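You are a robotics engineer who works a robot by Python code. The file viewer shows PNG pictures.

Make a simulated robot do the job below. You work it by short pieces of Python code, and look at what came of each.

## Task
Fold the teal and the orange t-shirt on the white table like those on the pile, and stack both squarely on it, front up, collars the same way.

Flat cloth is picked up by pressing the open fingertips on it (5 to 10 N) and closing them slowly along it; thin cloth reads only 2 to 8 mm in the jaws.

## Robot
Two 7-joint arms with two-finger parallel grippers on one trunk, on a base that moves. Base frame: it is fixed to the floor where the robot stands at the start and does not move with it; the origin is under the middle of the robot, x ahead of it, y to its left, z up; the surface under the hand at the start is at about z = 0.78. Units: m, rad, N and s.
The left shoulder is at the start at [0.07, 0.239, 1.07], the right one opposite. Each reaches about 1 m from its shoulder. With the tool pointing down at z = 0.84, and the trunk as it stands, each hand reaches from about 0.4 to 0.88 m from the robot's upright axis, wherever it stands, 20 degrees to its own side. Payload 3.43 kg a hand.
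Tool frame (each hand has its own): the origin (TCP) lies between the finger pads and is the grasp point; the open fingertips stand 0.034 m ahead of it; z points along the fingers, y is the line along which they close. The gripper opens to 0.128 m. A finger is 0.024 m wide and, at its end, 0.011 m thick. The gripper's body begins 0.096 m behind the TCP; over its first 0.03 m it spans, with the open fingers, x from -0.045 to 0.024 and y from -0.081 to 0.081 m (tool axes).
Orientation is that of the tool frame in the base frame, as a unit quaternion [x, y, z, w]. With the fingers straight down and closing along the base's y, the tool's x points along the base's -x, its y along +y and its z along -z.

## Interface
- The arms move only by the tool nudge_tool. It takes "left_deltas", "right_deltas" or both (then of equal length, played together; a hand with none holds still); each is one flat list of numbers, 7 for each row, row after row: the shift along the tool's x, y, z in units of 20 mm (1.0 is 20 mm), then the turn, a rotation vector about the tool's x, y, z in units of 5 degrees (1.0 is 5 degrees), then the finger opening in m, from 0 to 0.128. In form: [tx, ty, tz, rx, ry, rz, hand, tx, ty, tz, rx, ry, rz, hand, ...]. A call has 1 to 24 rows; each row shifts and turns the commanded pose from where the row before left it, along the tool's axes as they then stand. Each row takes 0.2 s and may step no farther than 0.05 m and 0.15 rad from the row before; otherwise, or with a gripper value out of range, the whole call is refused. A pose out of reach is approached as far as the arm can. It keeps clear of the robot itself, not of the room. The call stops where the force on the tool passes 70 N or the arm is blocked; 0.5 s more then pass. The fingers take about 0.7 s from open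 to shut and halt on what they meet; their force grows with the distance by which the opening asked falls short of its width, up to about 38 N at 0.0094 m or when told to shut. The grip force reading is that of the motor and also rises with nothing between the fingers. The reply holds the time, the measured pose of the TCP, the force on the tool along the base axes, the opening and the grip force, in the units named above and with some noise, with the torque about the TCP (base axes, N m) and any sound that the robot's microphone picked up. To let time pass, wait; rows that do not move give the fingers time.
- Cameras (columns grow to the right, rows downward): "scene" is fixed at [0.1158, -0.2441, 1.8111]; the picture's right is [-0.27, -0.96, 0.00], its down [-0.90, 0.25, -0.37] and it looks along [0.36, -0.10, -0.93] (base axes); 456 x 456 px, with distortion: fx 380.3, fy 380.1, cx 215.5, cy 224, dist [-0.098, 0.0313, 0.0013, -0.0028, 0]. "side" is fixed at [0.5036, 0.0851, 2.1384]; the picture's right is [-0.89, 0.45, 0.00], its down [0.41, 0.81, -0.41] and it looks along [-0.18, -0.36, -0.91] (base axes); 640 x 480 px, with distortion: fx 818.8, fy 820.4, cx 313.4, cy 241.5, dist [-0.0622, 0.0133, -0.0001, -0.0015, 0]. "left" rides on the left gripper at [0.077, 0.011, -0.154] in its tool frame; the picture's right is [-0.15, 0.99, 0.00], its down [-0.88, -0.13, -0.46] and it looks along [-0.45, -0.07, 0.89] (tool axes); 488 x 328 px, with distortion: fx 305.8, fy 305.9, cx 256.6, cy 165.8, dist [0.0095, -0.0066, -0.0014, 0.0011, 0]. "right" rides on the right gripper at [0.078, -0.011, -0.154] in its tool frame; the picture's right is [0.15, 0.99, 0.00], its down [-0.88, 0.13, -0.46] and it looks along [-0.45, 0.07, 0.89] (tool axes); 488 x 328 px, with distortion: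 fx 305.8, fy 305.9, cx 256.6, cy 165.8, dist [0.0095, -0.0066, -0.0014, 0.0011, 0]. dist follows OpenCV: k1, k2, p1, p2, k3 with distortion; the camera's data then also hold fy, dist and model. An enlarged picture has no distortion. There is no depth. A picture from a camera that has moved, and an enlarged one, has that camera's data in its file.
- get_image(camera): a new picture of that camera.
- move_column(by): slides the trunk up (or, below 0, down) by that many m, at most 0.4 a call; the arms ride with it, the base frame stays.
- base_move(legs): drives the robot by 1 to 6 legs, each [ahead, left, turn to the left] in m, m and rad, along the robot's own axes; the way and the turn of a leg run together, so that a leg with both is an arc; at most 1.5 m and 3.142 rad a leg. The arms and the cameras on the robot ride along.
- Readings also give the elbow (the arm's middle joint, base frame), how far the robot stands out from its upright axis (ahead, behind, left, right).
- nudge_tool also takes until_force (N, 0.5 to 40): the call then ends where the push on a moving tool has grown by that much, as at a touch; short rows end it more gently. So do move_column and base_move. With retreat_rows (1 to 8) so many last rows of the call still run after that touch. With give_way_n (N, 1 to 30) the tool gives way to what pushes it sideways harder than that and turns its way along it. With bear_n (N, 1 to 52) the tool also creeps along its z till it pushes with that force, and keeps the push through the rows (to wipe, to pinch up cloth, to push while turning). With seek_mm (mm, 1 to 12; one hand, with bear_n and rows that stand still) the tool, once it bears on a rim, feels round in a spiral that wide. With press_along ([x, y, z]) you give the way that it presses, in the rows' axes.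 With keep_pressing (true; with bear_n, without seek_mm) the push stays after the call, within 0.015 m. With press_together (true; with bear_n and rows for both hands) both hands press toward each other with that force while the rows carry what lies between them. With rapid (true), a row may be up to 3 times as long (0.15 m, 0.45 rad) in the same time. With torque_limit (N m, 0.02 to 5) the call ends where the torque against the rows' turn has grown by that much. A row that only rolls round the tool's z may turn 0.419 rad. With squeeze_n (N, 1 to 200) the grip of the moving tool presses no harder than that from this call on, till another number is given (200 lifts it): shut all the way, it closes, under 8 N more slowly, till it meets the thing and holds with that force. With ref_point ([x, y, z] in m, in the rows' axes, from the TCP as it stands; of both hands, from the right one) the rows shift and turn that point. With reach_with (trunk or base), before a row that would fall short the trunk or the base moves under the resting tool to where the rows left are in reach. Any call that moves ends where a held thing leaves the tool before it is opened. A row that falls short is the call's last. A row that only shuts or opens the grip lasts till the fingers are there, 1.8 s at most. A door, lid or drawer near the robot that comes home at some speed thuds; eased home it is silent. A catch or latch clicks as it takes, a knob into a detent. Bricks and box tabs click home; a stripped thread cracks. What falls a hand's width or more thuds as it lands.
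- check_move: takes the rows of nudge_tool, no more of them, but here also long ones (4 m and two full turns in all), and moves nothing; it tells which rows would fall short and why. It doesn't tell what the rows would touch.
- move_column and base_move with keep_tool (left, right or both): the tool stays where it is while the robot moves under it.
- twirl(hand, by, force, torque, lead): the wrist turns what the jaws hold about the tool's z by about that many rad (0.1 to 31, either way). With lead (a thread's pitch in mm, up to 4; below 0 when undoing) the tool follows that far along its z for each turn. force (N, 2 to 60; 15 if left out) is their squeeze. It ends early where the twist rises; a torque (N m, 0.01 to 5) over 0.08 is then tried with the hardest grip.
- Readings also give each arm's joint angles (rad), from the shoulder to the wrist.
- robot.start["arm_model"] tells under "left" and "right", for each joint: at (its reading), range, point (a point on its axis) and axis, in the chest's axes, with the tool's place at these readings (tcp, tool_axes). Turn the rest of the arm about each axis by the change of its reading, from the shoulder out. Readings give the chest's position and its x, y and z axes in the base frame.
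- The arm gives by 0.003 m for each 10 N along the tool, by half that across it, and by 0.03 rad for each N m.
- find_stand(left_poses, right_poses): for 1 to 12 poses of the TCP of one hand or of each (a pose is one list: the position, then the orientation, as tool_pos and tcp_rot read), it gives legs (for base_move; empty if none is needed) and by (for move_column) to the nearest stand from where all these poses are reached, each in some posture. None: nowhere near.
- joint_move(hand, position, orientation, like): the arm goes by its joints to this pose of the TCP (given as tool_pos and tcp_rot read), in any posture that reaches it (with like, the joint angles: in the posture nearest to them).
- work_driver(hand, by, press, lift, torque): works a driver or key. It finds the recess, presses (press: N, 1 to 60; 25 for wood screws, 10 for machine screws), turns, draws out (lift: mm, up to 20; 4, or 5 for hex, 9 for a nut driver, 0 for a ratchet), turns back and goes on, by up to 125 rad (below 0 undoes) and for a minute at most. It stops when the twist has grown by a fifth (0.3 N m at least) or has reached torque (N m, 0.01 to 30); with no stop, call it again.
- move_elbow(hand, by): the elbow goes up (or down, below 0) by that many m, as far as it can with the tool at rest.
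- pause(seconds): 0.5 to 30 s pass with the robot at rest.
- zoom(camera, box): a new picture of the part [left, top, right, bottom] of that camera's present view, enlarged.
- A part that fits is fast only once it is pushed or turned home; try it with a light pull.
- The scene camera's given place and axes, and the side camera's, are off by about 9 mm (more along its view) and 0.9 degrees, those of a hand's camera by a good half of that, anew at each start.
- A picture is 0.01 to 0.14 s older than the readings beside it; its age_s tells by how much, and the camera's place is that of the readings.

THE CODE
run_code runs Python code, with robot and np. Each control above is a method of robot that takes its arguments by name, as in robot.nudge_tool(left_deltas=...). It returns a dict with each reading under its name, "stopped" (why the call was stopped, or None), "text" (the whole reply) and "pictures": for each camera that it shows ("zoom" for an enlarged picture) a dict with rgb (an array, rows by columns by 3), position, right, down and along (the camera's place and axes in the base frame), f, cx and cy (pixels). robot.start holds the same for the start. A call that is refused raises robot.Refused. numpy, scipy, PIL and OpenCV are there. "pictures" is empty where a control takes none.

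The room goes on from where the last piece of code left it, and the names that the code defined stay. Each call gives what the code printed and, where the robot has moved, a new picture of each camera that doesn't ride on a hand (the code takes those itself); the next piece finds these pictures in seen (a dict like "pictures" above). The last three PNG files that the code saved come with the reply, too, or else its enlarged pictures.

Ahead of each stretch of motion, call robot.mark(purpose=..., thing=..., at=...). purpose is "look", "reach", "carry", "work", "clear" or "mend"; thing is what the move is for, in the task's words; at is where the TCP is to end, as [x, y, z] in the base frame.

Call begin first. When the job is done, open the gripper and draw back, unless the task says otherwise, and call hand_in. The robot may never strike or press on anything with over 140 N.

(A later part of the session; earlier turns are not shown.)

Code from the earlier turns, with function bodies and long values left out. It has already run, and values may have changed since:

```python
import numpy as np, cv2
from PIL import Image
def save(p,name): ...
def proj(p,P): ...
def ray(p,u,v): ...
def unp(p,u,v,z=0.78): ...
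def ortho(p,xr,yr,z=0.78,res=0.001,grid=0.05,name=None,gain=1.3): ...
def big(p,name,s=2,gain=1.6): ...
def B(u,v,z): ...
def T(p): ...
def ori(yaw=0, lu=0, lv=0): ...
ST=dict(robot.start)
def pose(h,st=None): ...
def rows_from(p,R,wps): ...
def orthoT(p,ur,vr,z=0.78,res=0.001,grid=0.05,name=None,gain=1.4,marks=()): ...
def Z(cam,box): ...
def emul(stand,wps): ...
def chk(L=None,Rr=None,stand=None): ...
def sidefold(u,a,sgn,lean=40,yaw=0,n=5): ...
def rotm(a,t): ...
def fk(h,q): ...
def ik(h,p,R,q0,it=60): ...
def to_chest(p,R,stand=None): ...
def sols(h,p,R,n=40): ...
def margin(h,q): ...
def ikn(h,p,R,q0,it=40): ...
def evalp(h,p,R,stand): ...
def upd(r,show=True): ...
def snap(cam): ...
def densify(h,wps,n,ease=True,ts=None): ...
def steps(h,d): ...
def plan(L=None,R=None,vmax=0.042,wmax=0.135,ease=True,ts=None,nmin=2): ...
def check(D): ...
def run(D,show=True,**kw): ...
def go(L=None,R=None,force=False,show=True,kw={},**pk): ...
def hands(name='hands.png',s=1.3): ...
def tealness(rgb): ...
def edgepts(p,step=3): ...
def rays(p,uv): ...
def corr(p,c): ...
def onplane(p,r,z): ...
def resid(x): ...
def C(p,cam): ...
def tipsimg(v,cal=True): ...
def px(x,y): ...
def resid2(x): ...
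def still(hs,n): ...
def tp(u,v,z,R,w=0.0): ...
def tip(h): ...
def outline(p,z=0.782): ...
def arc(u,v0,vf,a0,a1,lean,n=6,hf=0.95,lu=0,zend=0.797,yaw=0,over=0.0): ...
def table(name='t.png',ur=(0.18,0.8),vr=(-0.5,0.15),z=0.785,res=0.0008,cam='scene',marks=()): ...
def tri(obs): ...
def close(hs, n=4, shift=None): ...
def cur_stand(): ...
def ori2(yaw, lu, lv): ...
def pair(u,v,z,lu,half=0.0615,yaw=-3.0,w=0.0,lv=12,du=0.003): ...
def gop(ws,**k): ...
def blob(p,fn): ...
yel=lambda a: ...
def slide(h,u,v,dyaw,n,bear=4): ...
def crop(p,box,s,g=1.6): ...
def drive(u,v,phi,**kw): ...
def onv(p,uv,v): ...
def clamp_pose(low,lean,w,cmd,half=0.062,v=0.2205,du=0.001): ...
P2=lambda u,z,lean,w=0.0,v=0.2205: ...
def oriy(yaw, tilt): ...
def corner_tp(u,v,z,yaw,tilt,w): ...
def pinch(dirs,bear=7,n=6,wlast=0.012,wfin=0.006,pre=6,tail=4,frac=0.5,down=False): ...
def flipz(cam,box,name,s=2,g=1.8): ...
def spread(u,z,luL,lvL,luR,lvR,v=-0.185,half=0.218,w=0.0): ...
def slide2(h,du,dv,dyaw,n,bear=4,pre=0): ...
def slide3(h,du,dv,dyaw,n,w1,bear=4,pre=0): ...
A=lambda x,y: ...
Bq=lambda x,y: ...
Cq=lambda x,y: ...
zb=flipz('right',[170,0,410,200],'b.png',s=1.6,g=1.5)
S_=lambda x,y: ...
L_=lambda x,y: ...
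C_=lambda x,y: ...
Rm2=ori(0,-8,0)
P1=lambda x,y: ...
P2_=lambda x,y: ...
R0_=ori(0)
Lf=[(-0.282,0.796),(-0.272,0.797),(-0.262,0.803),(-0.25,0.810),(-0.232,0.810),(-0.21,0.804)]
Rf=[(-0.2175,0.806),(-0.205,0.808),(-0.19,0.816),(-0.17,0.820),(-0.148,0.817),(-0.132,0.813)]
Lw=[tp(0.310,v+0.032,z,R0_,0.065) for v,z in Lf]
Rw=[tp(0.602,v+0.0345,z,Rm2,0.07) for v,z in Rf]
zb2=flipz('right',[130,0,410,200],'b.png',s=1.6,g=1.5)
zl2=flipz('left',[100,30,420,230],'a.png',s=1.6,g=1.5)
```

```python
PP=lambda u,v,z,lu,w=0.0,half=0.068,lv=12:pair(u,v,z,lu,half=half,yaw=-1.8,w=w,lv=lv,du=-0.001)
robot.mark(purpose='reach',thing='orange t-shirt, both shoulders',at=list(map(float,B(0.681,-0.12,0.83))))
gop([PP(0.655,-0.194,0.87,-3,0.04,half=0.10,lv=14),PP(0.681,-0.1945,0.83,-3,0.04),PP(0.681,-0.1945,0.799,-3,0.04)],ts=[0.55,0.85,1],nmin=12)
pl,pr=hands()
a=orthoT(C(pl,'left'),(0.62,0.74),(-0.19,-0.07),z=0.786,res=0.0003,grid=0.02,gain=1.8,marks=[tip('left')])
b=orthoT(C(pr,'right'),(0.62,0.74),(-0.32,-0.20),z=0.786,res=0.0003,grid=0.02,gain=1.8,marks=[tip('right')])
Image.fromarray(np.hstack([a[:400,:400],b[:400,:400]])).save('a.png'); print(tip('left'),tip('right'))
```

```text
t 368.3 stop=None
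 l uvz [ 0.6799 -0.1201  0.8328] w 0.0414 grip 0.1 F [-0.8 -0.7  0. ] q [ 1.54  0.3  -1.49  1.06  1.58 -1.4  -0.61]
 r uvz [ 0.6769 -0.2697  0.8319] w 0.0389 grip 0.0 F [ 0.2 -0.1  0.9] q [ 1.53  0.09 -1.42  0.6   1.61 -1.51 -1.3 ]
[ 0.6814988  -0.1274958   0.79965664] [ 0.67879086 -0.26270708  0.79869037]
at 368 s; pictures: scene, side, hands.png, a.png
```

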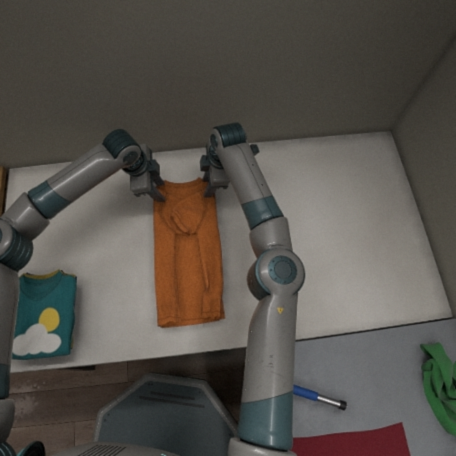

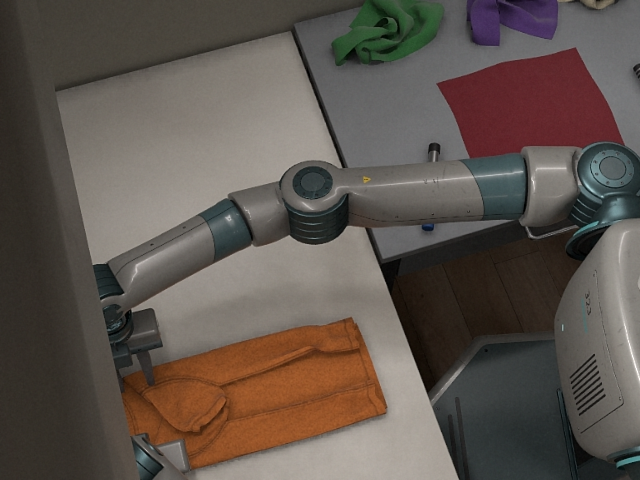

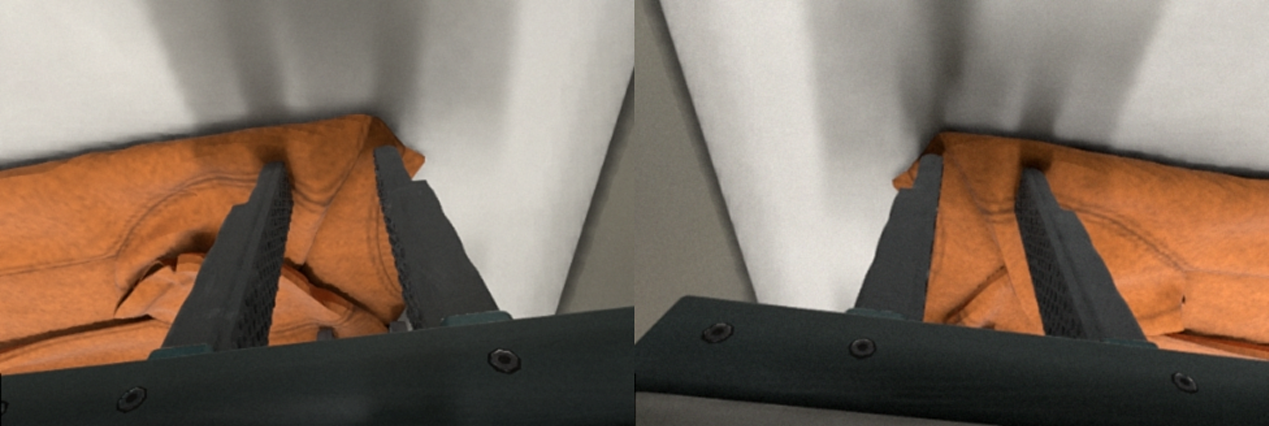

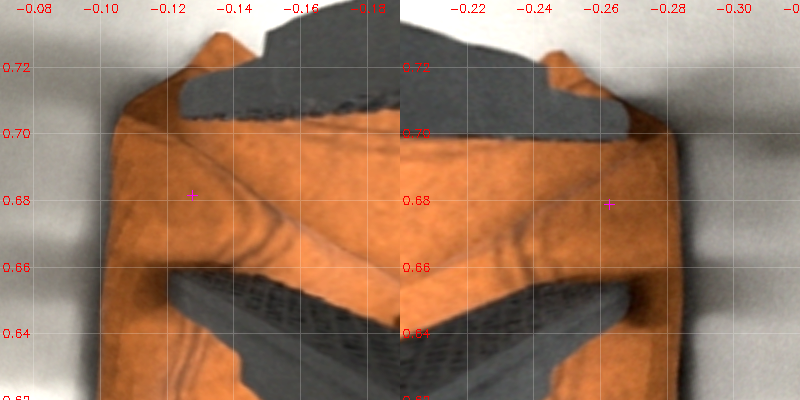

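```python
robot.mark(purpose='work',thing='orange t-shirt: fold the collar end onto the hem',at=list(map(float,B(0.42,-0.12,0.83))))
r=pinch({'left':(-1,0.03,0),'right':(-1,0.03,0)},pre=8,n=7,tail=5)
tl,tr=tip('left'),tip('right'); print(tl,tr)
HF=float((tl[1]-tr[1])/2); VC=float((tl[1]+tr[1])/2); UC=float((tl[0]+tr[0])/2); print(HF,VC,UC)
if min(ST['left_width'],ST['right_width'])>0.002:
    gop([PP(UC+0.003,VC,0.842,-6,half=HF)],vmax=0.016)
pl,pr=hands()
sz=flipz('side',[100,280,440,480],'s.png',s=1.5,g=1.4)
```

```text
t 372.7 stop=None
 l uvz [ 0.664  -0.1231  0.82  ] w 0.0029 grip 29.6 F [ 1.  -1.   7.2] q [ 1.51  0.32 -1.49  1.14  1.56 -1.38 -0.56]
 r uvz [ 0.6604 -0.2657  0.8196] w 0.0036 grip 35.5 F [ 1.6 -0.6  6.9] q [ 1.5   0.16 -1.42  0.77  1.59 -1.49 -1.2 ]
[ 0.66567712 -0.13054554  0.78685987] [ 0.6624874  -0.25878496  0.78637221]
0.06411971158443555 -0.19466524756652406 0.6640822559721977
t 374.3 stop=None
 l uvz [ 0.6648 -0.1238  0.8703] w 0.0029 grip 28.9 F [-1.2 -0.7 -0.3] q [ 1.58  0.33 -1.47  1.18  1.55 -1.44 -0.52]
 r uvz [ 0.6624 -0.2664  0.8711] w 0.0036 grip 35.4 F [ 0.5 -0.3  0.2] q [ 1.56  0.2  -1.38  0.85  1.58 -1.52 -1.14]
  off left [ 0.     -0.0004 -0.0048] 0.4
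  off right [-0.     -0.0007 -0.004 ] 0.6
at 374 s; pictures: scene, side, hands.png, s.png
```

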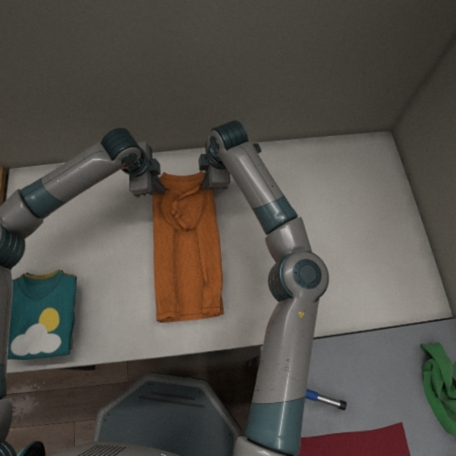

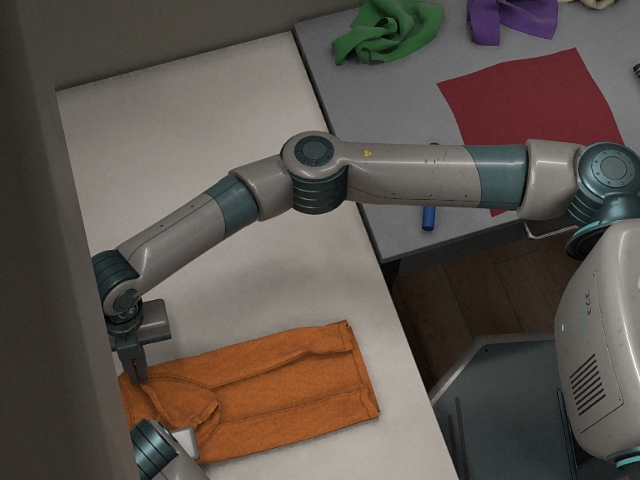

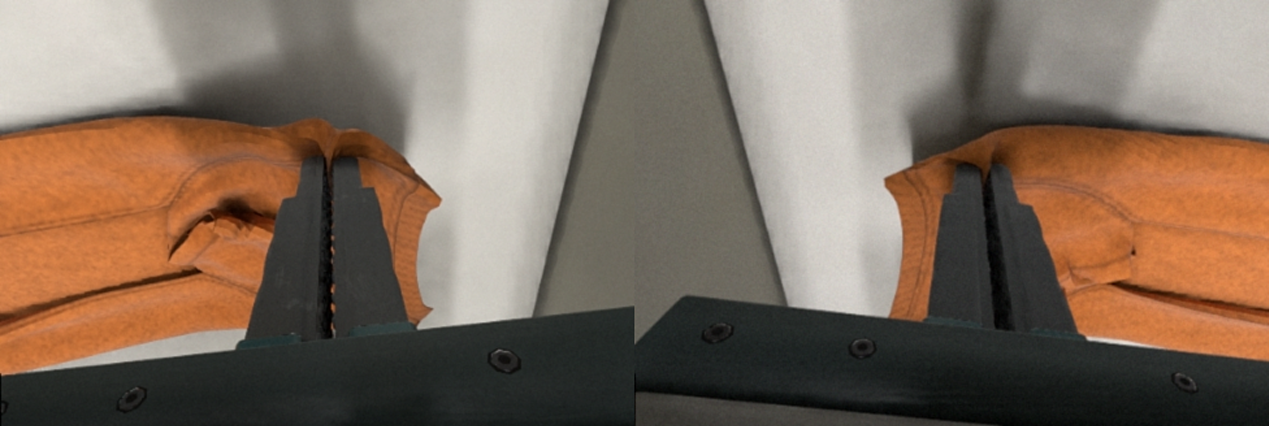

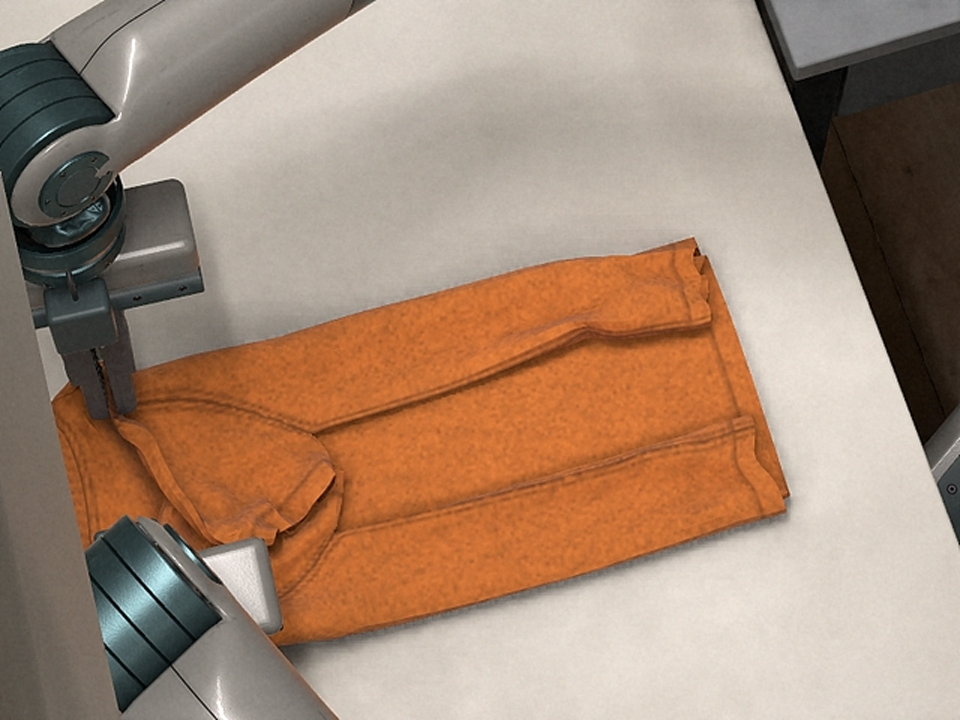

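```python
vv=lambda u:VC+0.031*(UC-u)
gop([PP(u,vv(u),z,l,half=HF) for u,z,l in[(0.672,0.90,-10),(0.668,0.943,-18),(0.61,0.912,-32),(0.55,0.872,-45),(0.515,0.842,-54)]],vmax=0.022)
pl,pr=hands(); zz=table(ur=(0.22,0.8),vr=(-0.42,0.04),res=0.0007,marks=[tip('left'),tip('right')])
zs=C(Z('side',[100,260,440,480]),'side')
orthoT(zs,(0.3,0.75),(-0.4,0.05),z=0.786,res=0.0006,name='a.png',marks=[tip('left'),tip('right')],gain=1.6);
```

```text
t 380.3 stop=None
 l uvz [ 0.4903 -0.1174  0.861 ] w 0.0029 grip 29.2 F [-0.1 -1.3  2.1] q [ 1.57  0.39 -1.79  2.27  0.5  -1.7   0.46]
 r uvz [ 0.4875 -0.2608  0.8603] w 0.0032 grip 34.5 F [-1.6 -2.8 -0.4] q [ 1.28  0.78 -1.44  2.26  0.52 -1.14 -0.28]
at 381 s; pictures: scene, side, hands.png, t.png, a.png
```

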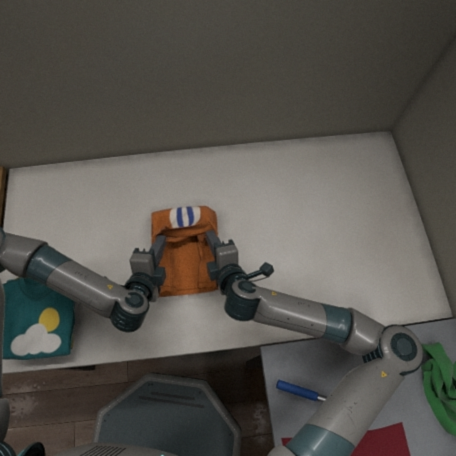

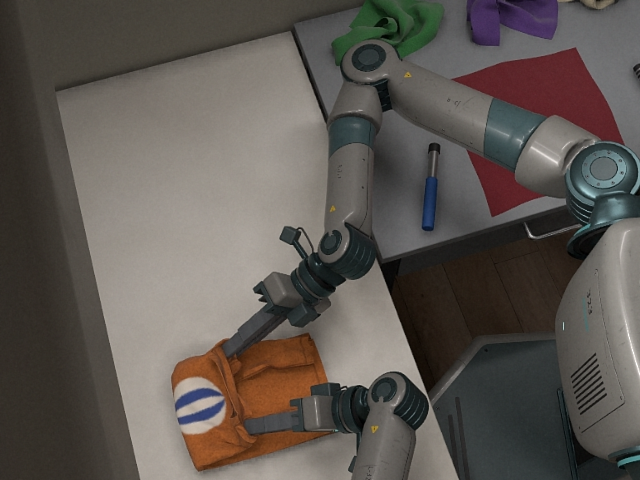

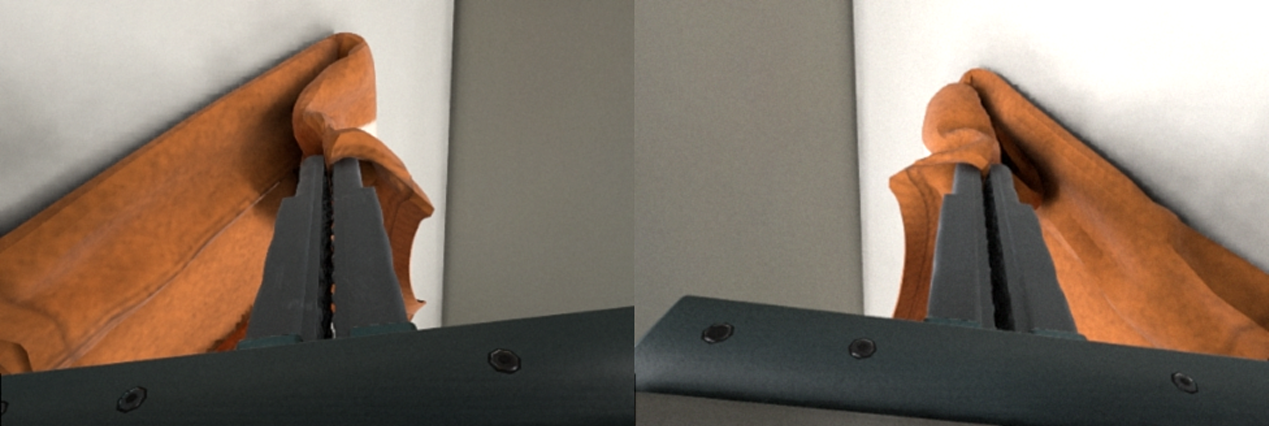

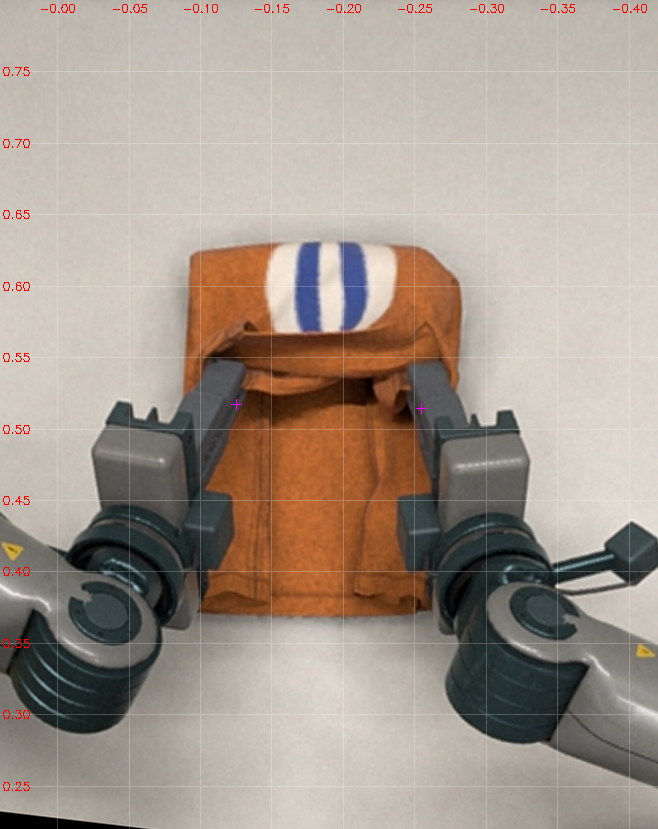

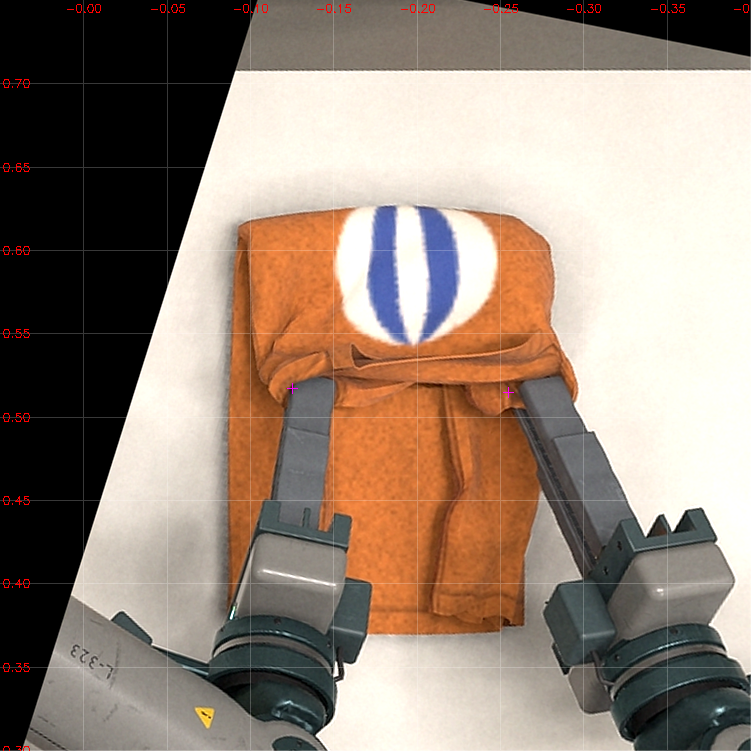

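```python
s=cur_stand()
drive(s[0]-0.085,s[1]+0.010,s[2])
print(tip('left'),tip('right'))
PQ=lambda u,v,z,lu,w=0.0,half=None,lv=12:pair(u,v,z,lu,half=HF if half is None else half,yaw=-2.2,w=w,lv=lv,du=-0.001)
gop([PQ(0.423,-0.178,0.817,-60)],vmax=0.012)
pl,pr=hands(); zz=table(ur=(0.26,0.70),vr=(-0.38,0.02),res=0.0006,marks=[tip('left'),tip('right')])
zs=C(Z('side',[130,280,440,480]),'side')
orthoT(zs,(0.3,0.66),(-0.34,-0.02),z=0.786,res=0.0005,name='a.png',marks=[tip('left'),tip('right')],gain=1.6);
```

```text
t 382.4 stop=None
 l uvz [ 0.4043 -0.1071  0.8607] w 0.0029 grip 29.0 F [ 0.1 -1.3  2.3] q [ 1.57  0.38 -1.79  2.27  0.5  -1.7   0.46]
 r uvz [ 0.4026 -0.2503  0.8601] w 0.0032 grip 34.5 F [-1.1 -2.3 -0.2] q [ 1.28  0.78 -1.44  2.26  0.52 -1.14 -0.28]
[-1.8200e-01 -1.0000e-03 -1.3761e+01 -1.0000e-03]
[ 0.43100003 -0.11507361  0.84118042] [ 0.42980979 -0.24399364  0.84063298]
t 383.5 stop=None
 l uvz [ 0.3953 -0.1059  0.8342] w 0.0029 grip 29.0 F [-0.  -0.6  2.4] q [ 1.51  0.35 -1.89  2.29  0.31 -1.79  0.5 ]
 r uvz [ 0.392  -0.2477  0.834 ] w 0.0032 grip 34.8 F [-1.4 -3.3 -0.5] q [ 1.16  0.8  -1.45  2.29  0.27 -1.13 -0.22]
at 385 s; pictures: scene, side, hands.png, t.png, a.png
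```

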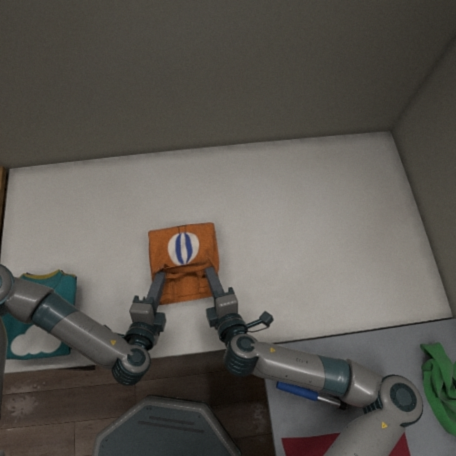

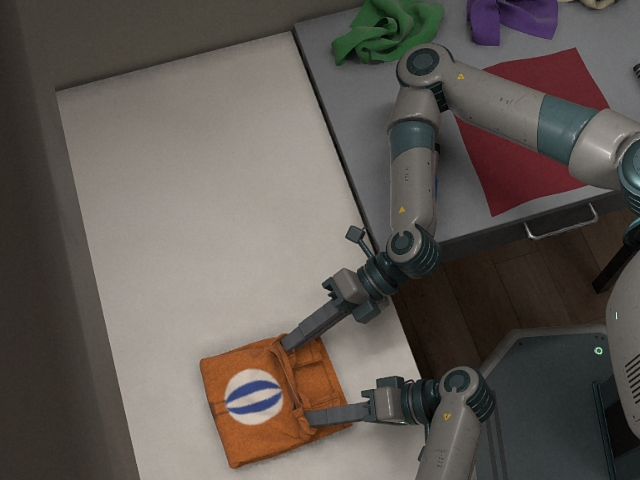

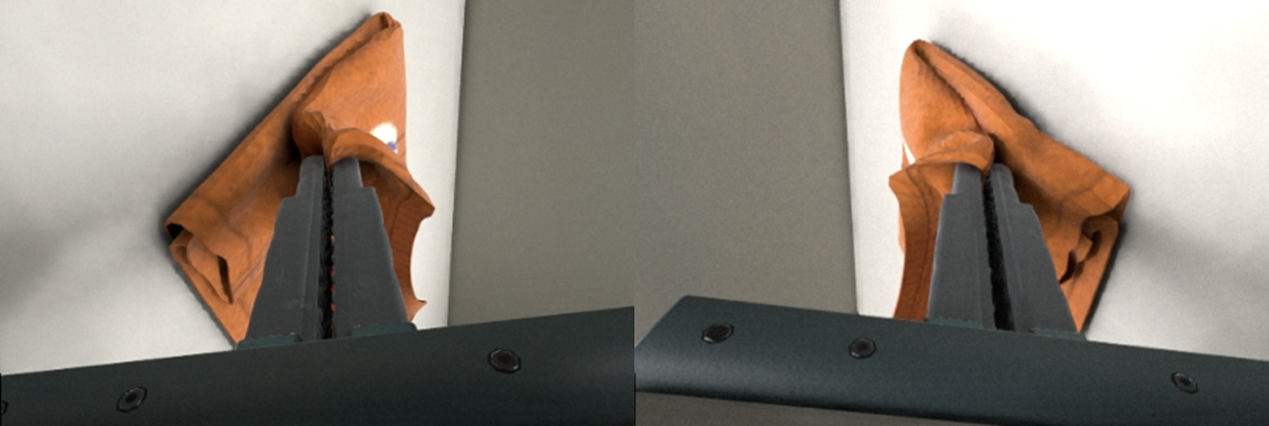

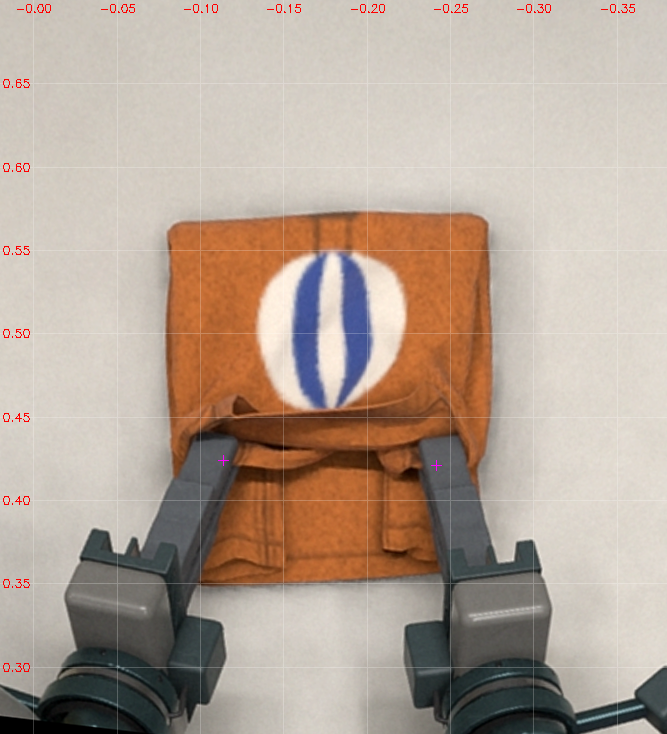

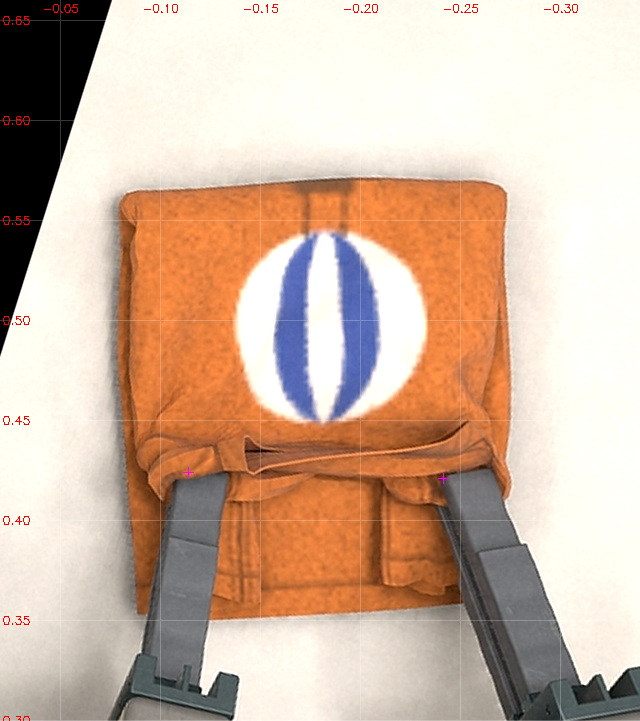

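```python
gop([PQ(0.422,-0.177,0.848,-55),PQ(0.408,-0.176,0.856,-52),PQ(0.393,-0.175,0.848,-52)],vmax=0.010)
pl,pr=hands(); zz=table(ur=(0.26,0.70),vr=(-0.38,0.02),res=0.0006,marks=[tip('left'),tip('right')])
zs=C(Z('side',[130,280,440,480]),'side')
orthoT(zs,(0.3,0.66),(-0.34,-0.02),z=0.786,res=0.0005,name='a.png',marks=[tip('left'),tip('right')],gain=1.6);
```

```text
t 391.0 stop=None
 l uvz [ 0.3696 -0.1023  0.8678] w 0.0029 grip 28.2 F [ 0.4 -1.3  2. ] q [ 1.57  0.36 -1.76  2.36  0.56 -1.78  0.49]
 r uvz [ 0.3659 -0.2448  0.8684] w 0.0032 grip 34.6 F [-0.8 -2.8  0.2] q [ 1.29  0.8  -1.42  2.37  0.56 -1.25 -0.24]
at 391 s; pictures: scene, side, hands.png, t.png, a.png
```

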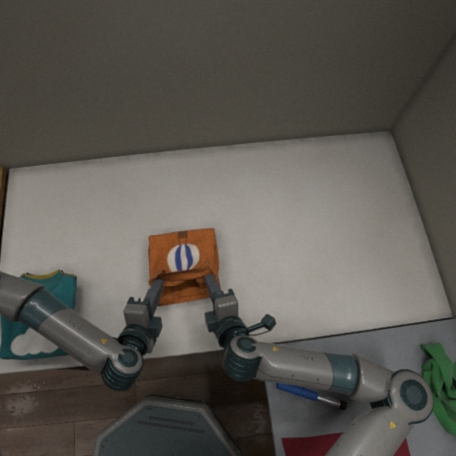

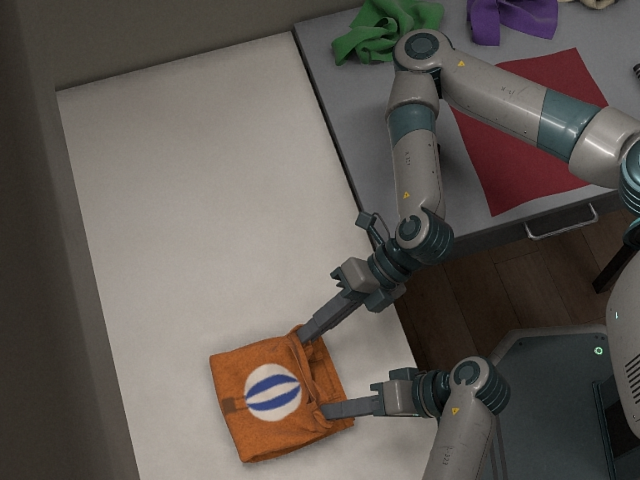

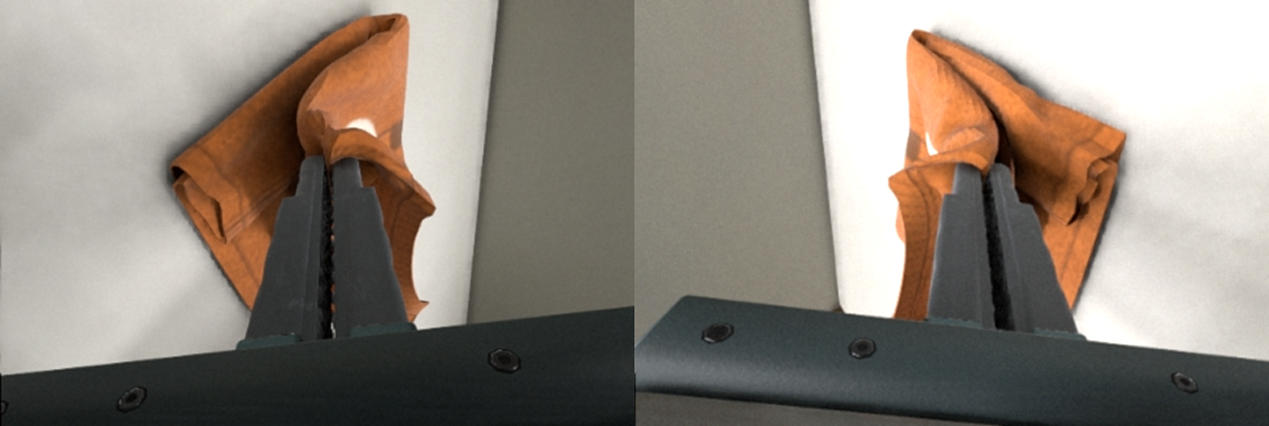

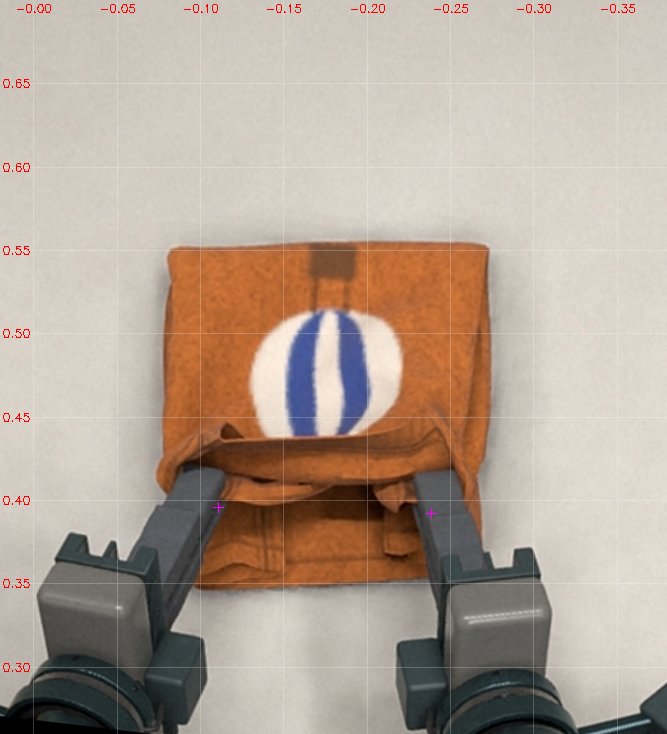

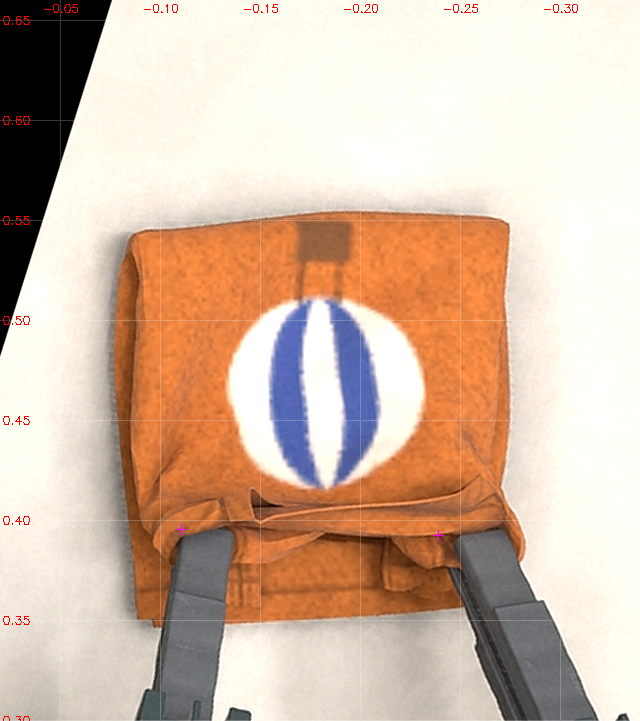

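```python
PR=lambda u,z,lu,w=0.0,half=None,lv=12:pair(u,-0.175,z,lu,half=HF if half is None else half,yaw=0.3,w=w,lv=lv,du=-0.001)
gop([PR(0.388,0.83,-56),PR(0.387,0.815,-59)],vmax=0.012,show=False)
robot.mark(purpose='clear',thing='orange t-shirt',at=list(map(float,B(0.38,-0.03,0.93))))
gop([PR(0.388,0.825,-59,w=0.036),PR(0.365,0.842,-52,half=0.068,w=0.04),PR(0.355,0.885,-35,half=0.10,w=0.05),PR(0.38,0.92,-20,half=0.16,w=0.06,lv=18)],ts=[0.25,0.5,0.75,1],nmin=14)
pl,pr=hands(); zz=table(ur=(0.26,0.70),vr=(-0.38,0.02),res=0.0006)
sz=flipz('side',[170,310,400,480],'s.png',s=1.5,g=1.4)
```

```text
t 396.2 stop=None
 l uvz [ 0.3679 -0.0043  0.9507] w 0.0587 grip 0.0 F [-0.9 -1.1  0.8] q [ 1.74  0.77 -1.47  2.28  1.41 -1.42  0.16]
 r uvz [ 0.3721 -0.3448  0.9509] w 0.0598 grip 0.1 F [ 0.2 -0.4  0.7] q [ 1.6   0.88 -1.34  1.89  1.66 -1.34 -0.86]
at 396 s; pictures: scene, side, hands.png, t.png, s.png
```

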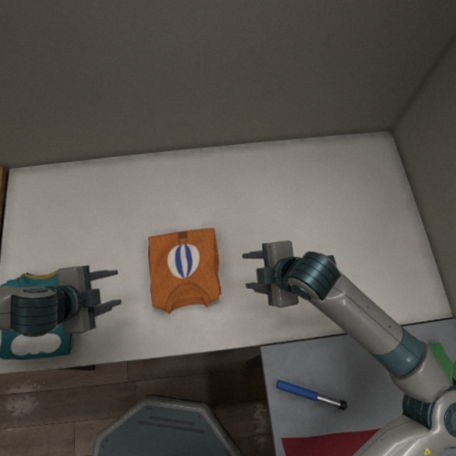

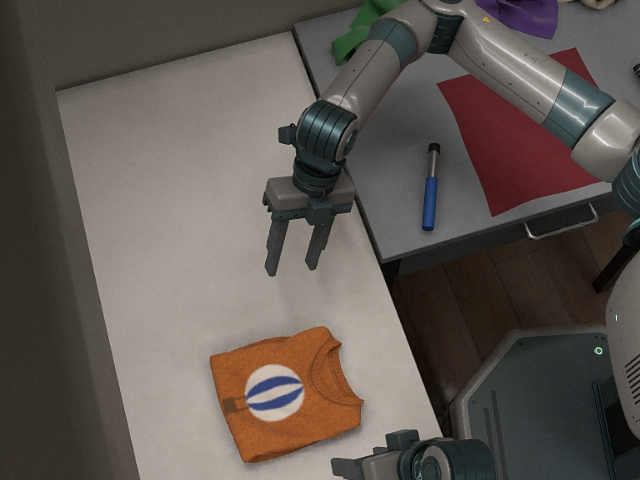

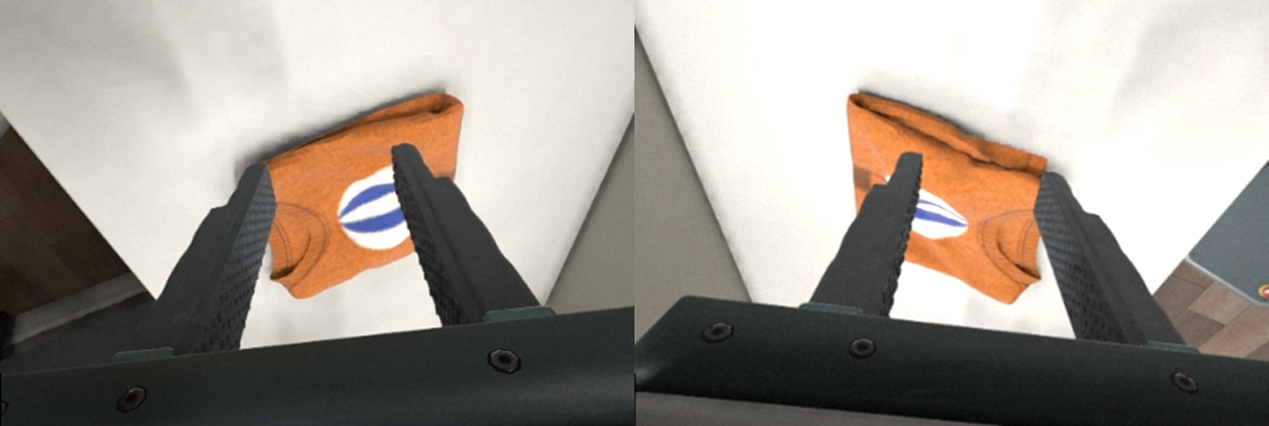

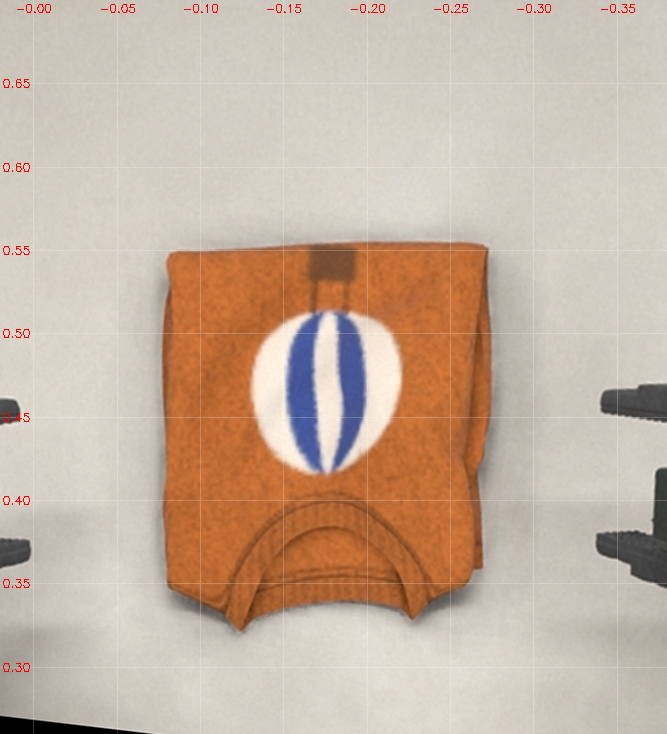

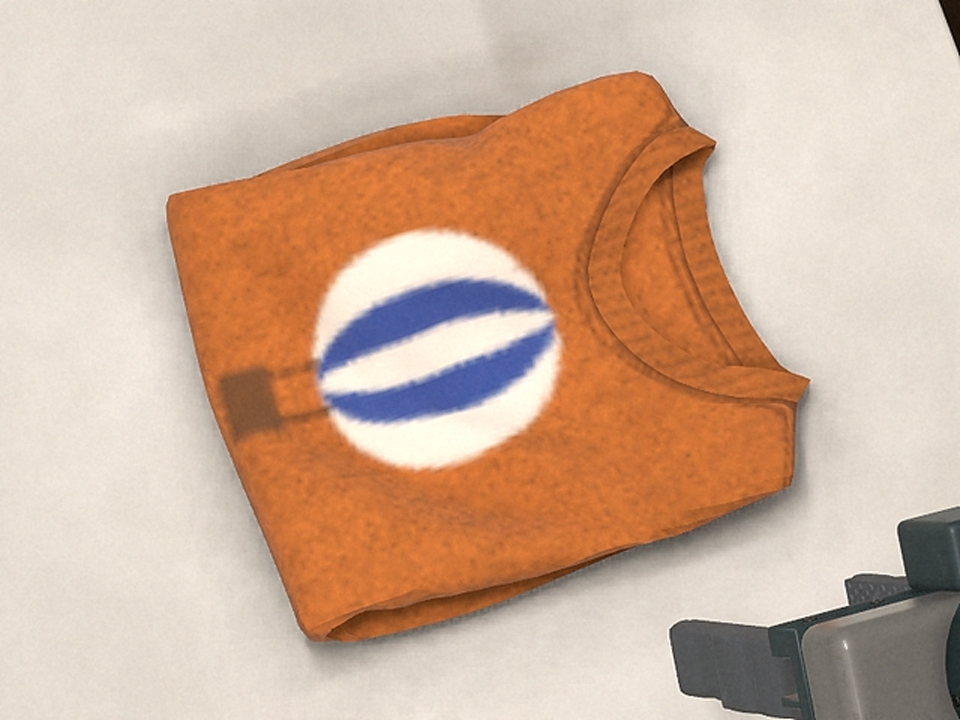

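```python
robot.mark(purpose='reach',thing='folded orange t-shirt',at=list(map(float,B(0.445,-0.175,0.84))))
Rs=ori(0.7)
go(L=[tp(0.43,-0.14,0.875,ori(-22,-3,4),0.1),tp(0.445,-0.175,0.838,Rs,0.1),tp(0.445,-0.175,0.807,Rs,0.1)],
   R=[tp(0.36,-0.37,0.93,ori2(90,-24,-18),0.055),tp(0.35,-0.385,0.935,ori2(90,-27,-18),0.055),tp(0.345,-0.39,0.935,ori2(90,-28,-18),0.055)],ts=[0.6,0.85,1],nmin=12)
robot.mark(purpose='work',thing='folded orange t-shirt: turn it round',at=list(map(float,B(0.37,-0.05,0.825))))
r=upd(robot.nudge_tool(**still(('left',),8),bear_n=4))
slide('left',0.41,-0.10,-120,20,bear=3)
pl,pr=hands(); sz=flipz('side',[170,310,420,480],'s.png',s=1.5,g=1.4)
```

```text
t 401.0 stop=None
 l uvz [ 0.444  -0.1761  0.8412] w 0.0997 grip 0.1 F [-0.5 -0.3  0.4] q [ 1.61  0.18 -1.6   1.38  1.61 -1.55  1.45]
 r uvz [ 0.3301 -0.4011  0.9631] w 0.0565 grip 0.0 F [-0.5 -1.4  0.7] q [ 1.58  1.1  -1.3   2.03  1.64 -1.24 -0.94]
t 402.8 stop=None
 l uvz [ 0.4438 -0.1758  0.8341] w 0.0997 grip 0.0 F [ 0.  -0.3  1. ] q [ 1.6   0.18 -1.61  1.38  1.6  -1.54  1.45]
 r uvz [ 0.3302 -0.4011  0.963 ] w 0.0565 grip 0.1 F [-0.6 -1.8  0.7] q [ 1.58  1.1  -1.3   2.03  1.64 -1.24 -0.94]
t 407.4 stop=None
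 l uvz [ 0.4104 -0.1002  0.8266] w 0.0997 grip 0.2 F [ 0.1 -0.9  2.4] q [ 1.55  0.37 -1.56  1.68  1.56 -1.58 -0.53]
 r uvz [ 0.3298 -0.4013  0.9634] w 0.0565 grip 0.1 F [ 0.  -1.4  0.7] q [ 1.58  1.1  -1.3   2.03  1.64 -1.24 -0.94]
at 407 s; pictures: scene, side, hands.png, s.png
```

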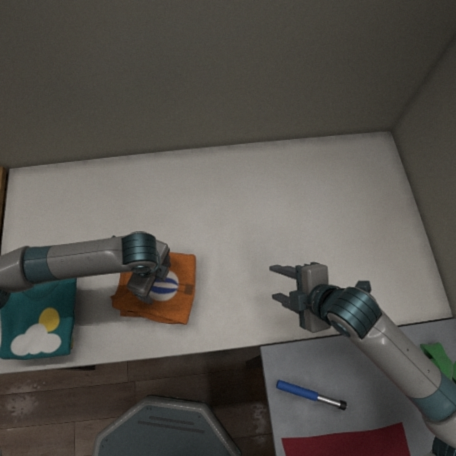

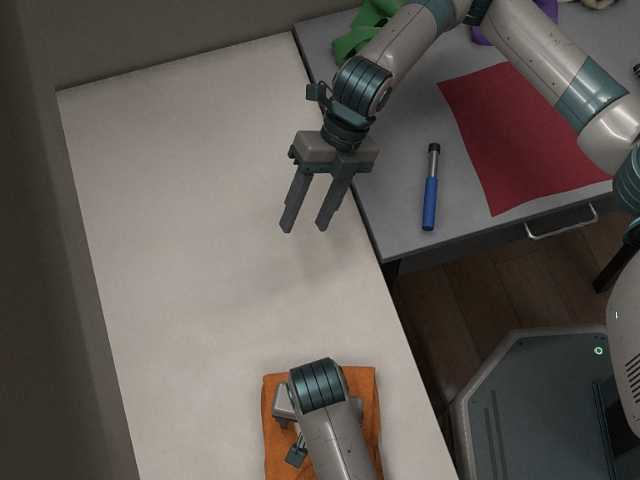

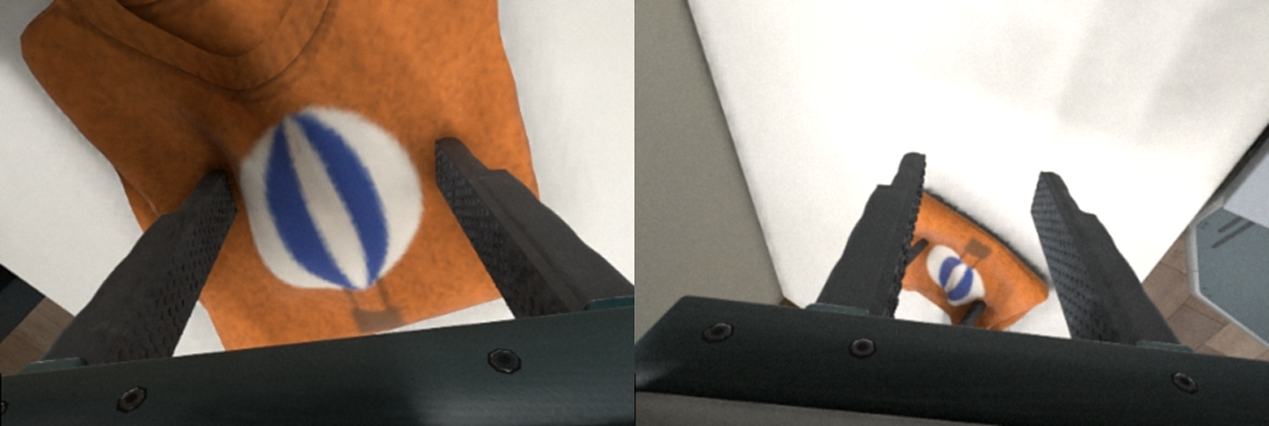

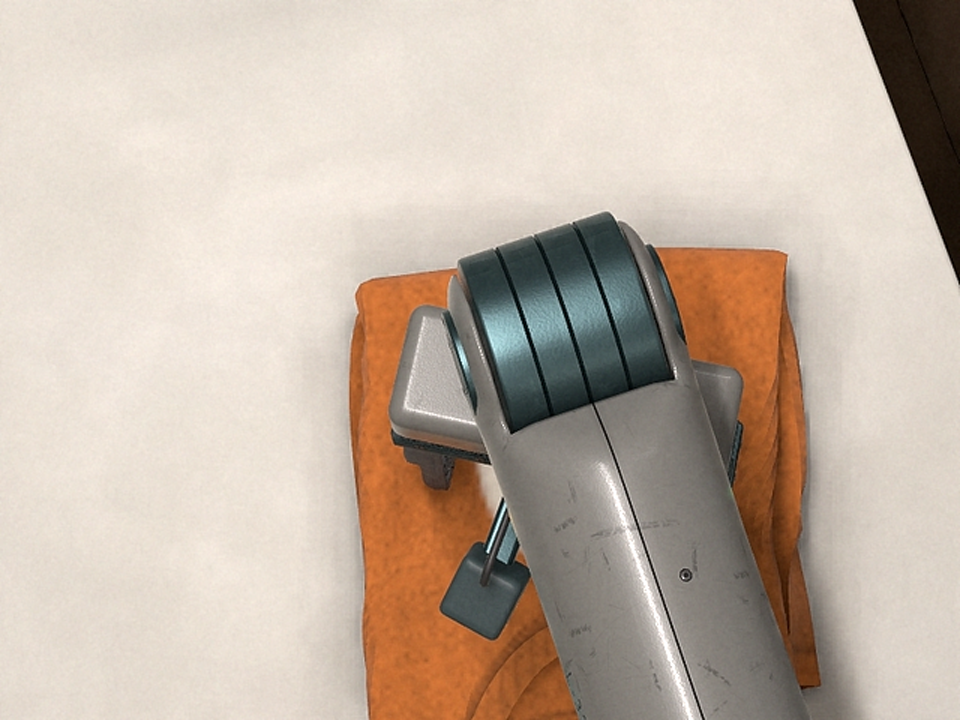

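```python
zz=table(ur=(0.22,0.60),vr=(-0.28,0.14),z=0.795,res=0.0005,marks=[tip('left')])
a=orthoT(sz,(0.22,0.60),(-0.28,0.14),z=0.795,res=0.0005,name='a.png')
b=orthoT(C(pl,'left'),(0.22,0.60),(-0.28,0.14),z=0.80,res=0.0005,name='b.png')
```

```text
at 407 s; pictures: t.png, a.png, b.png
```

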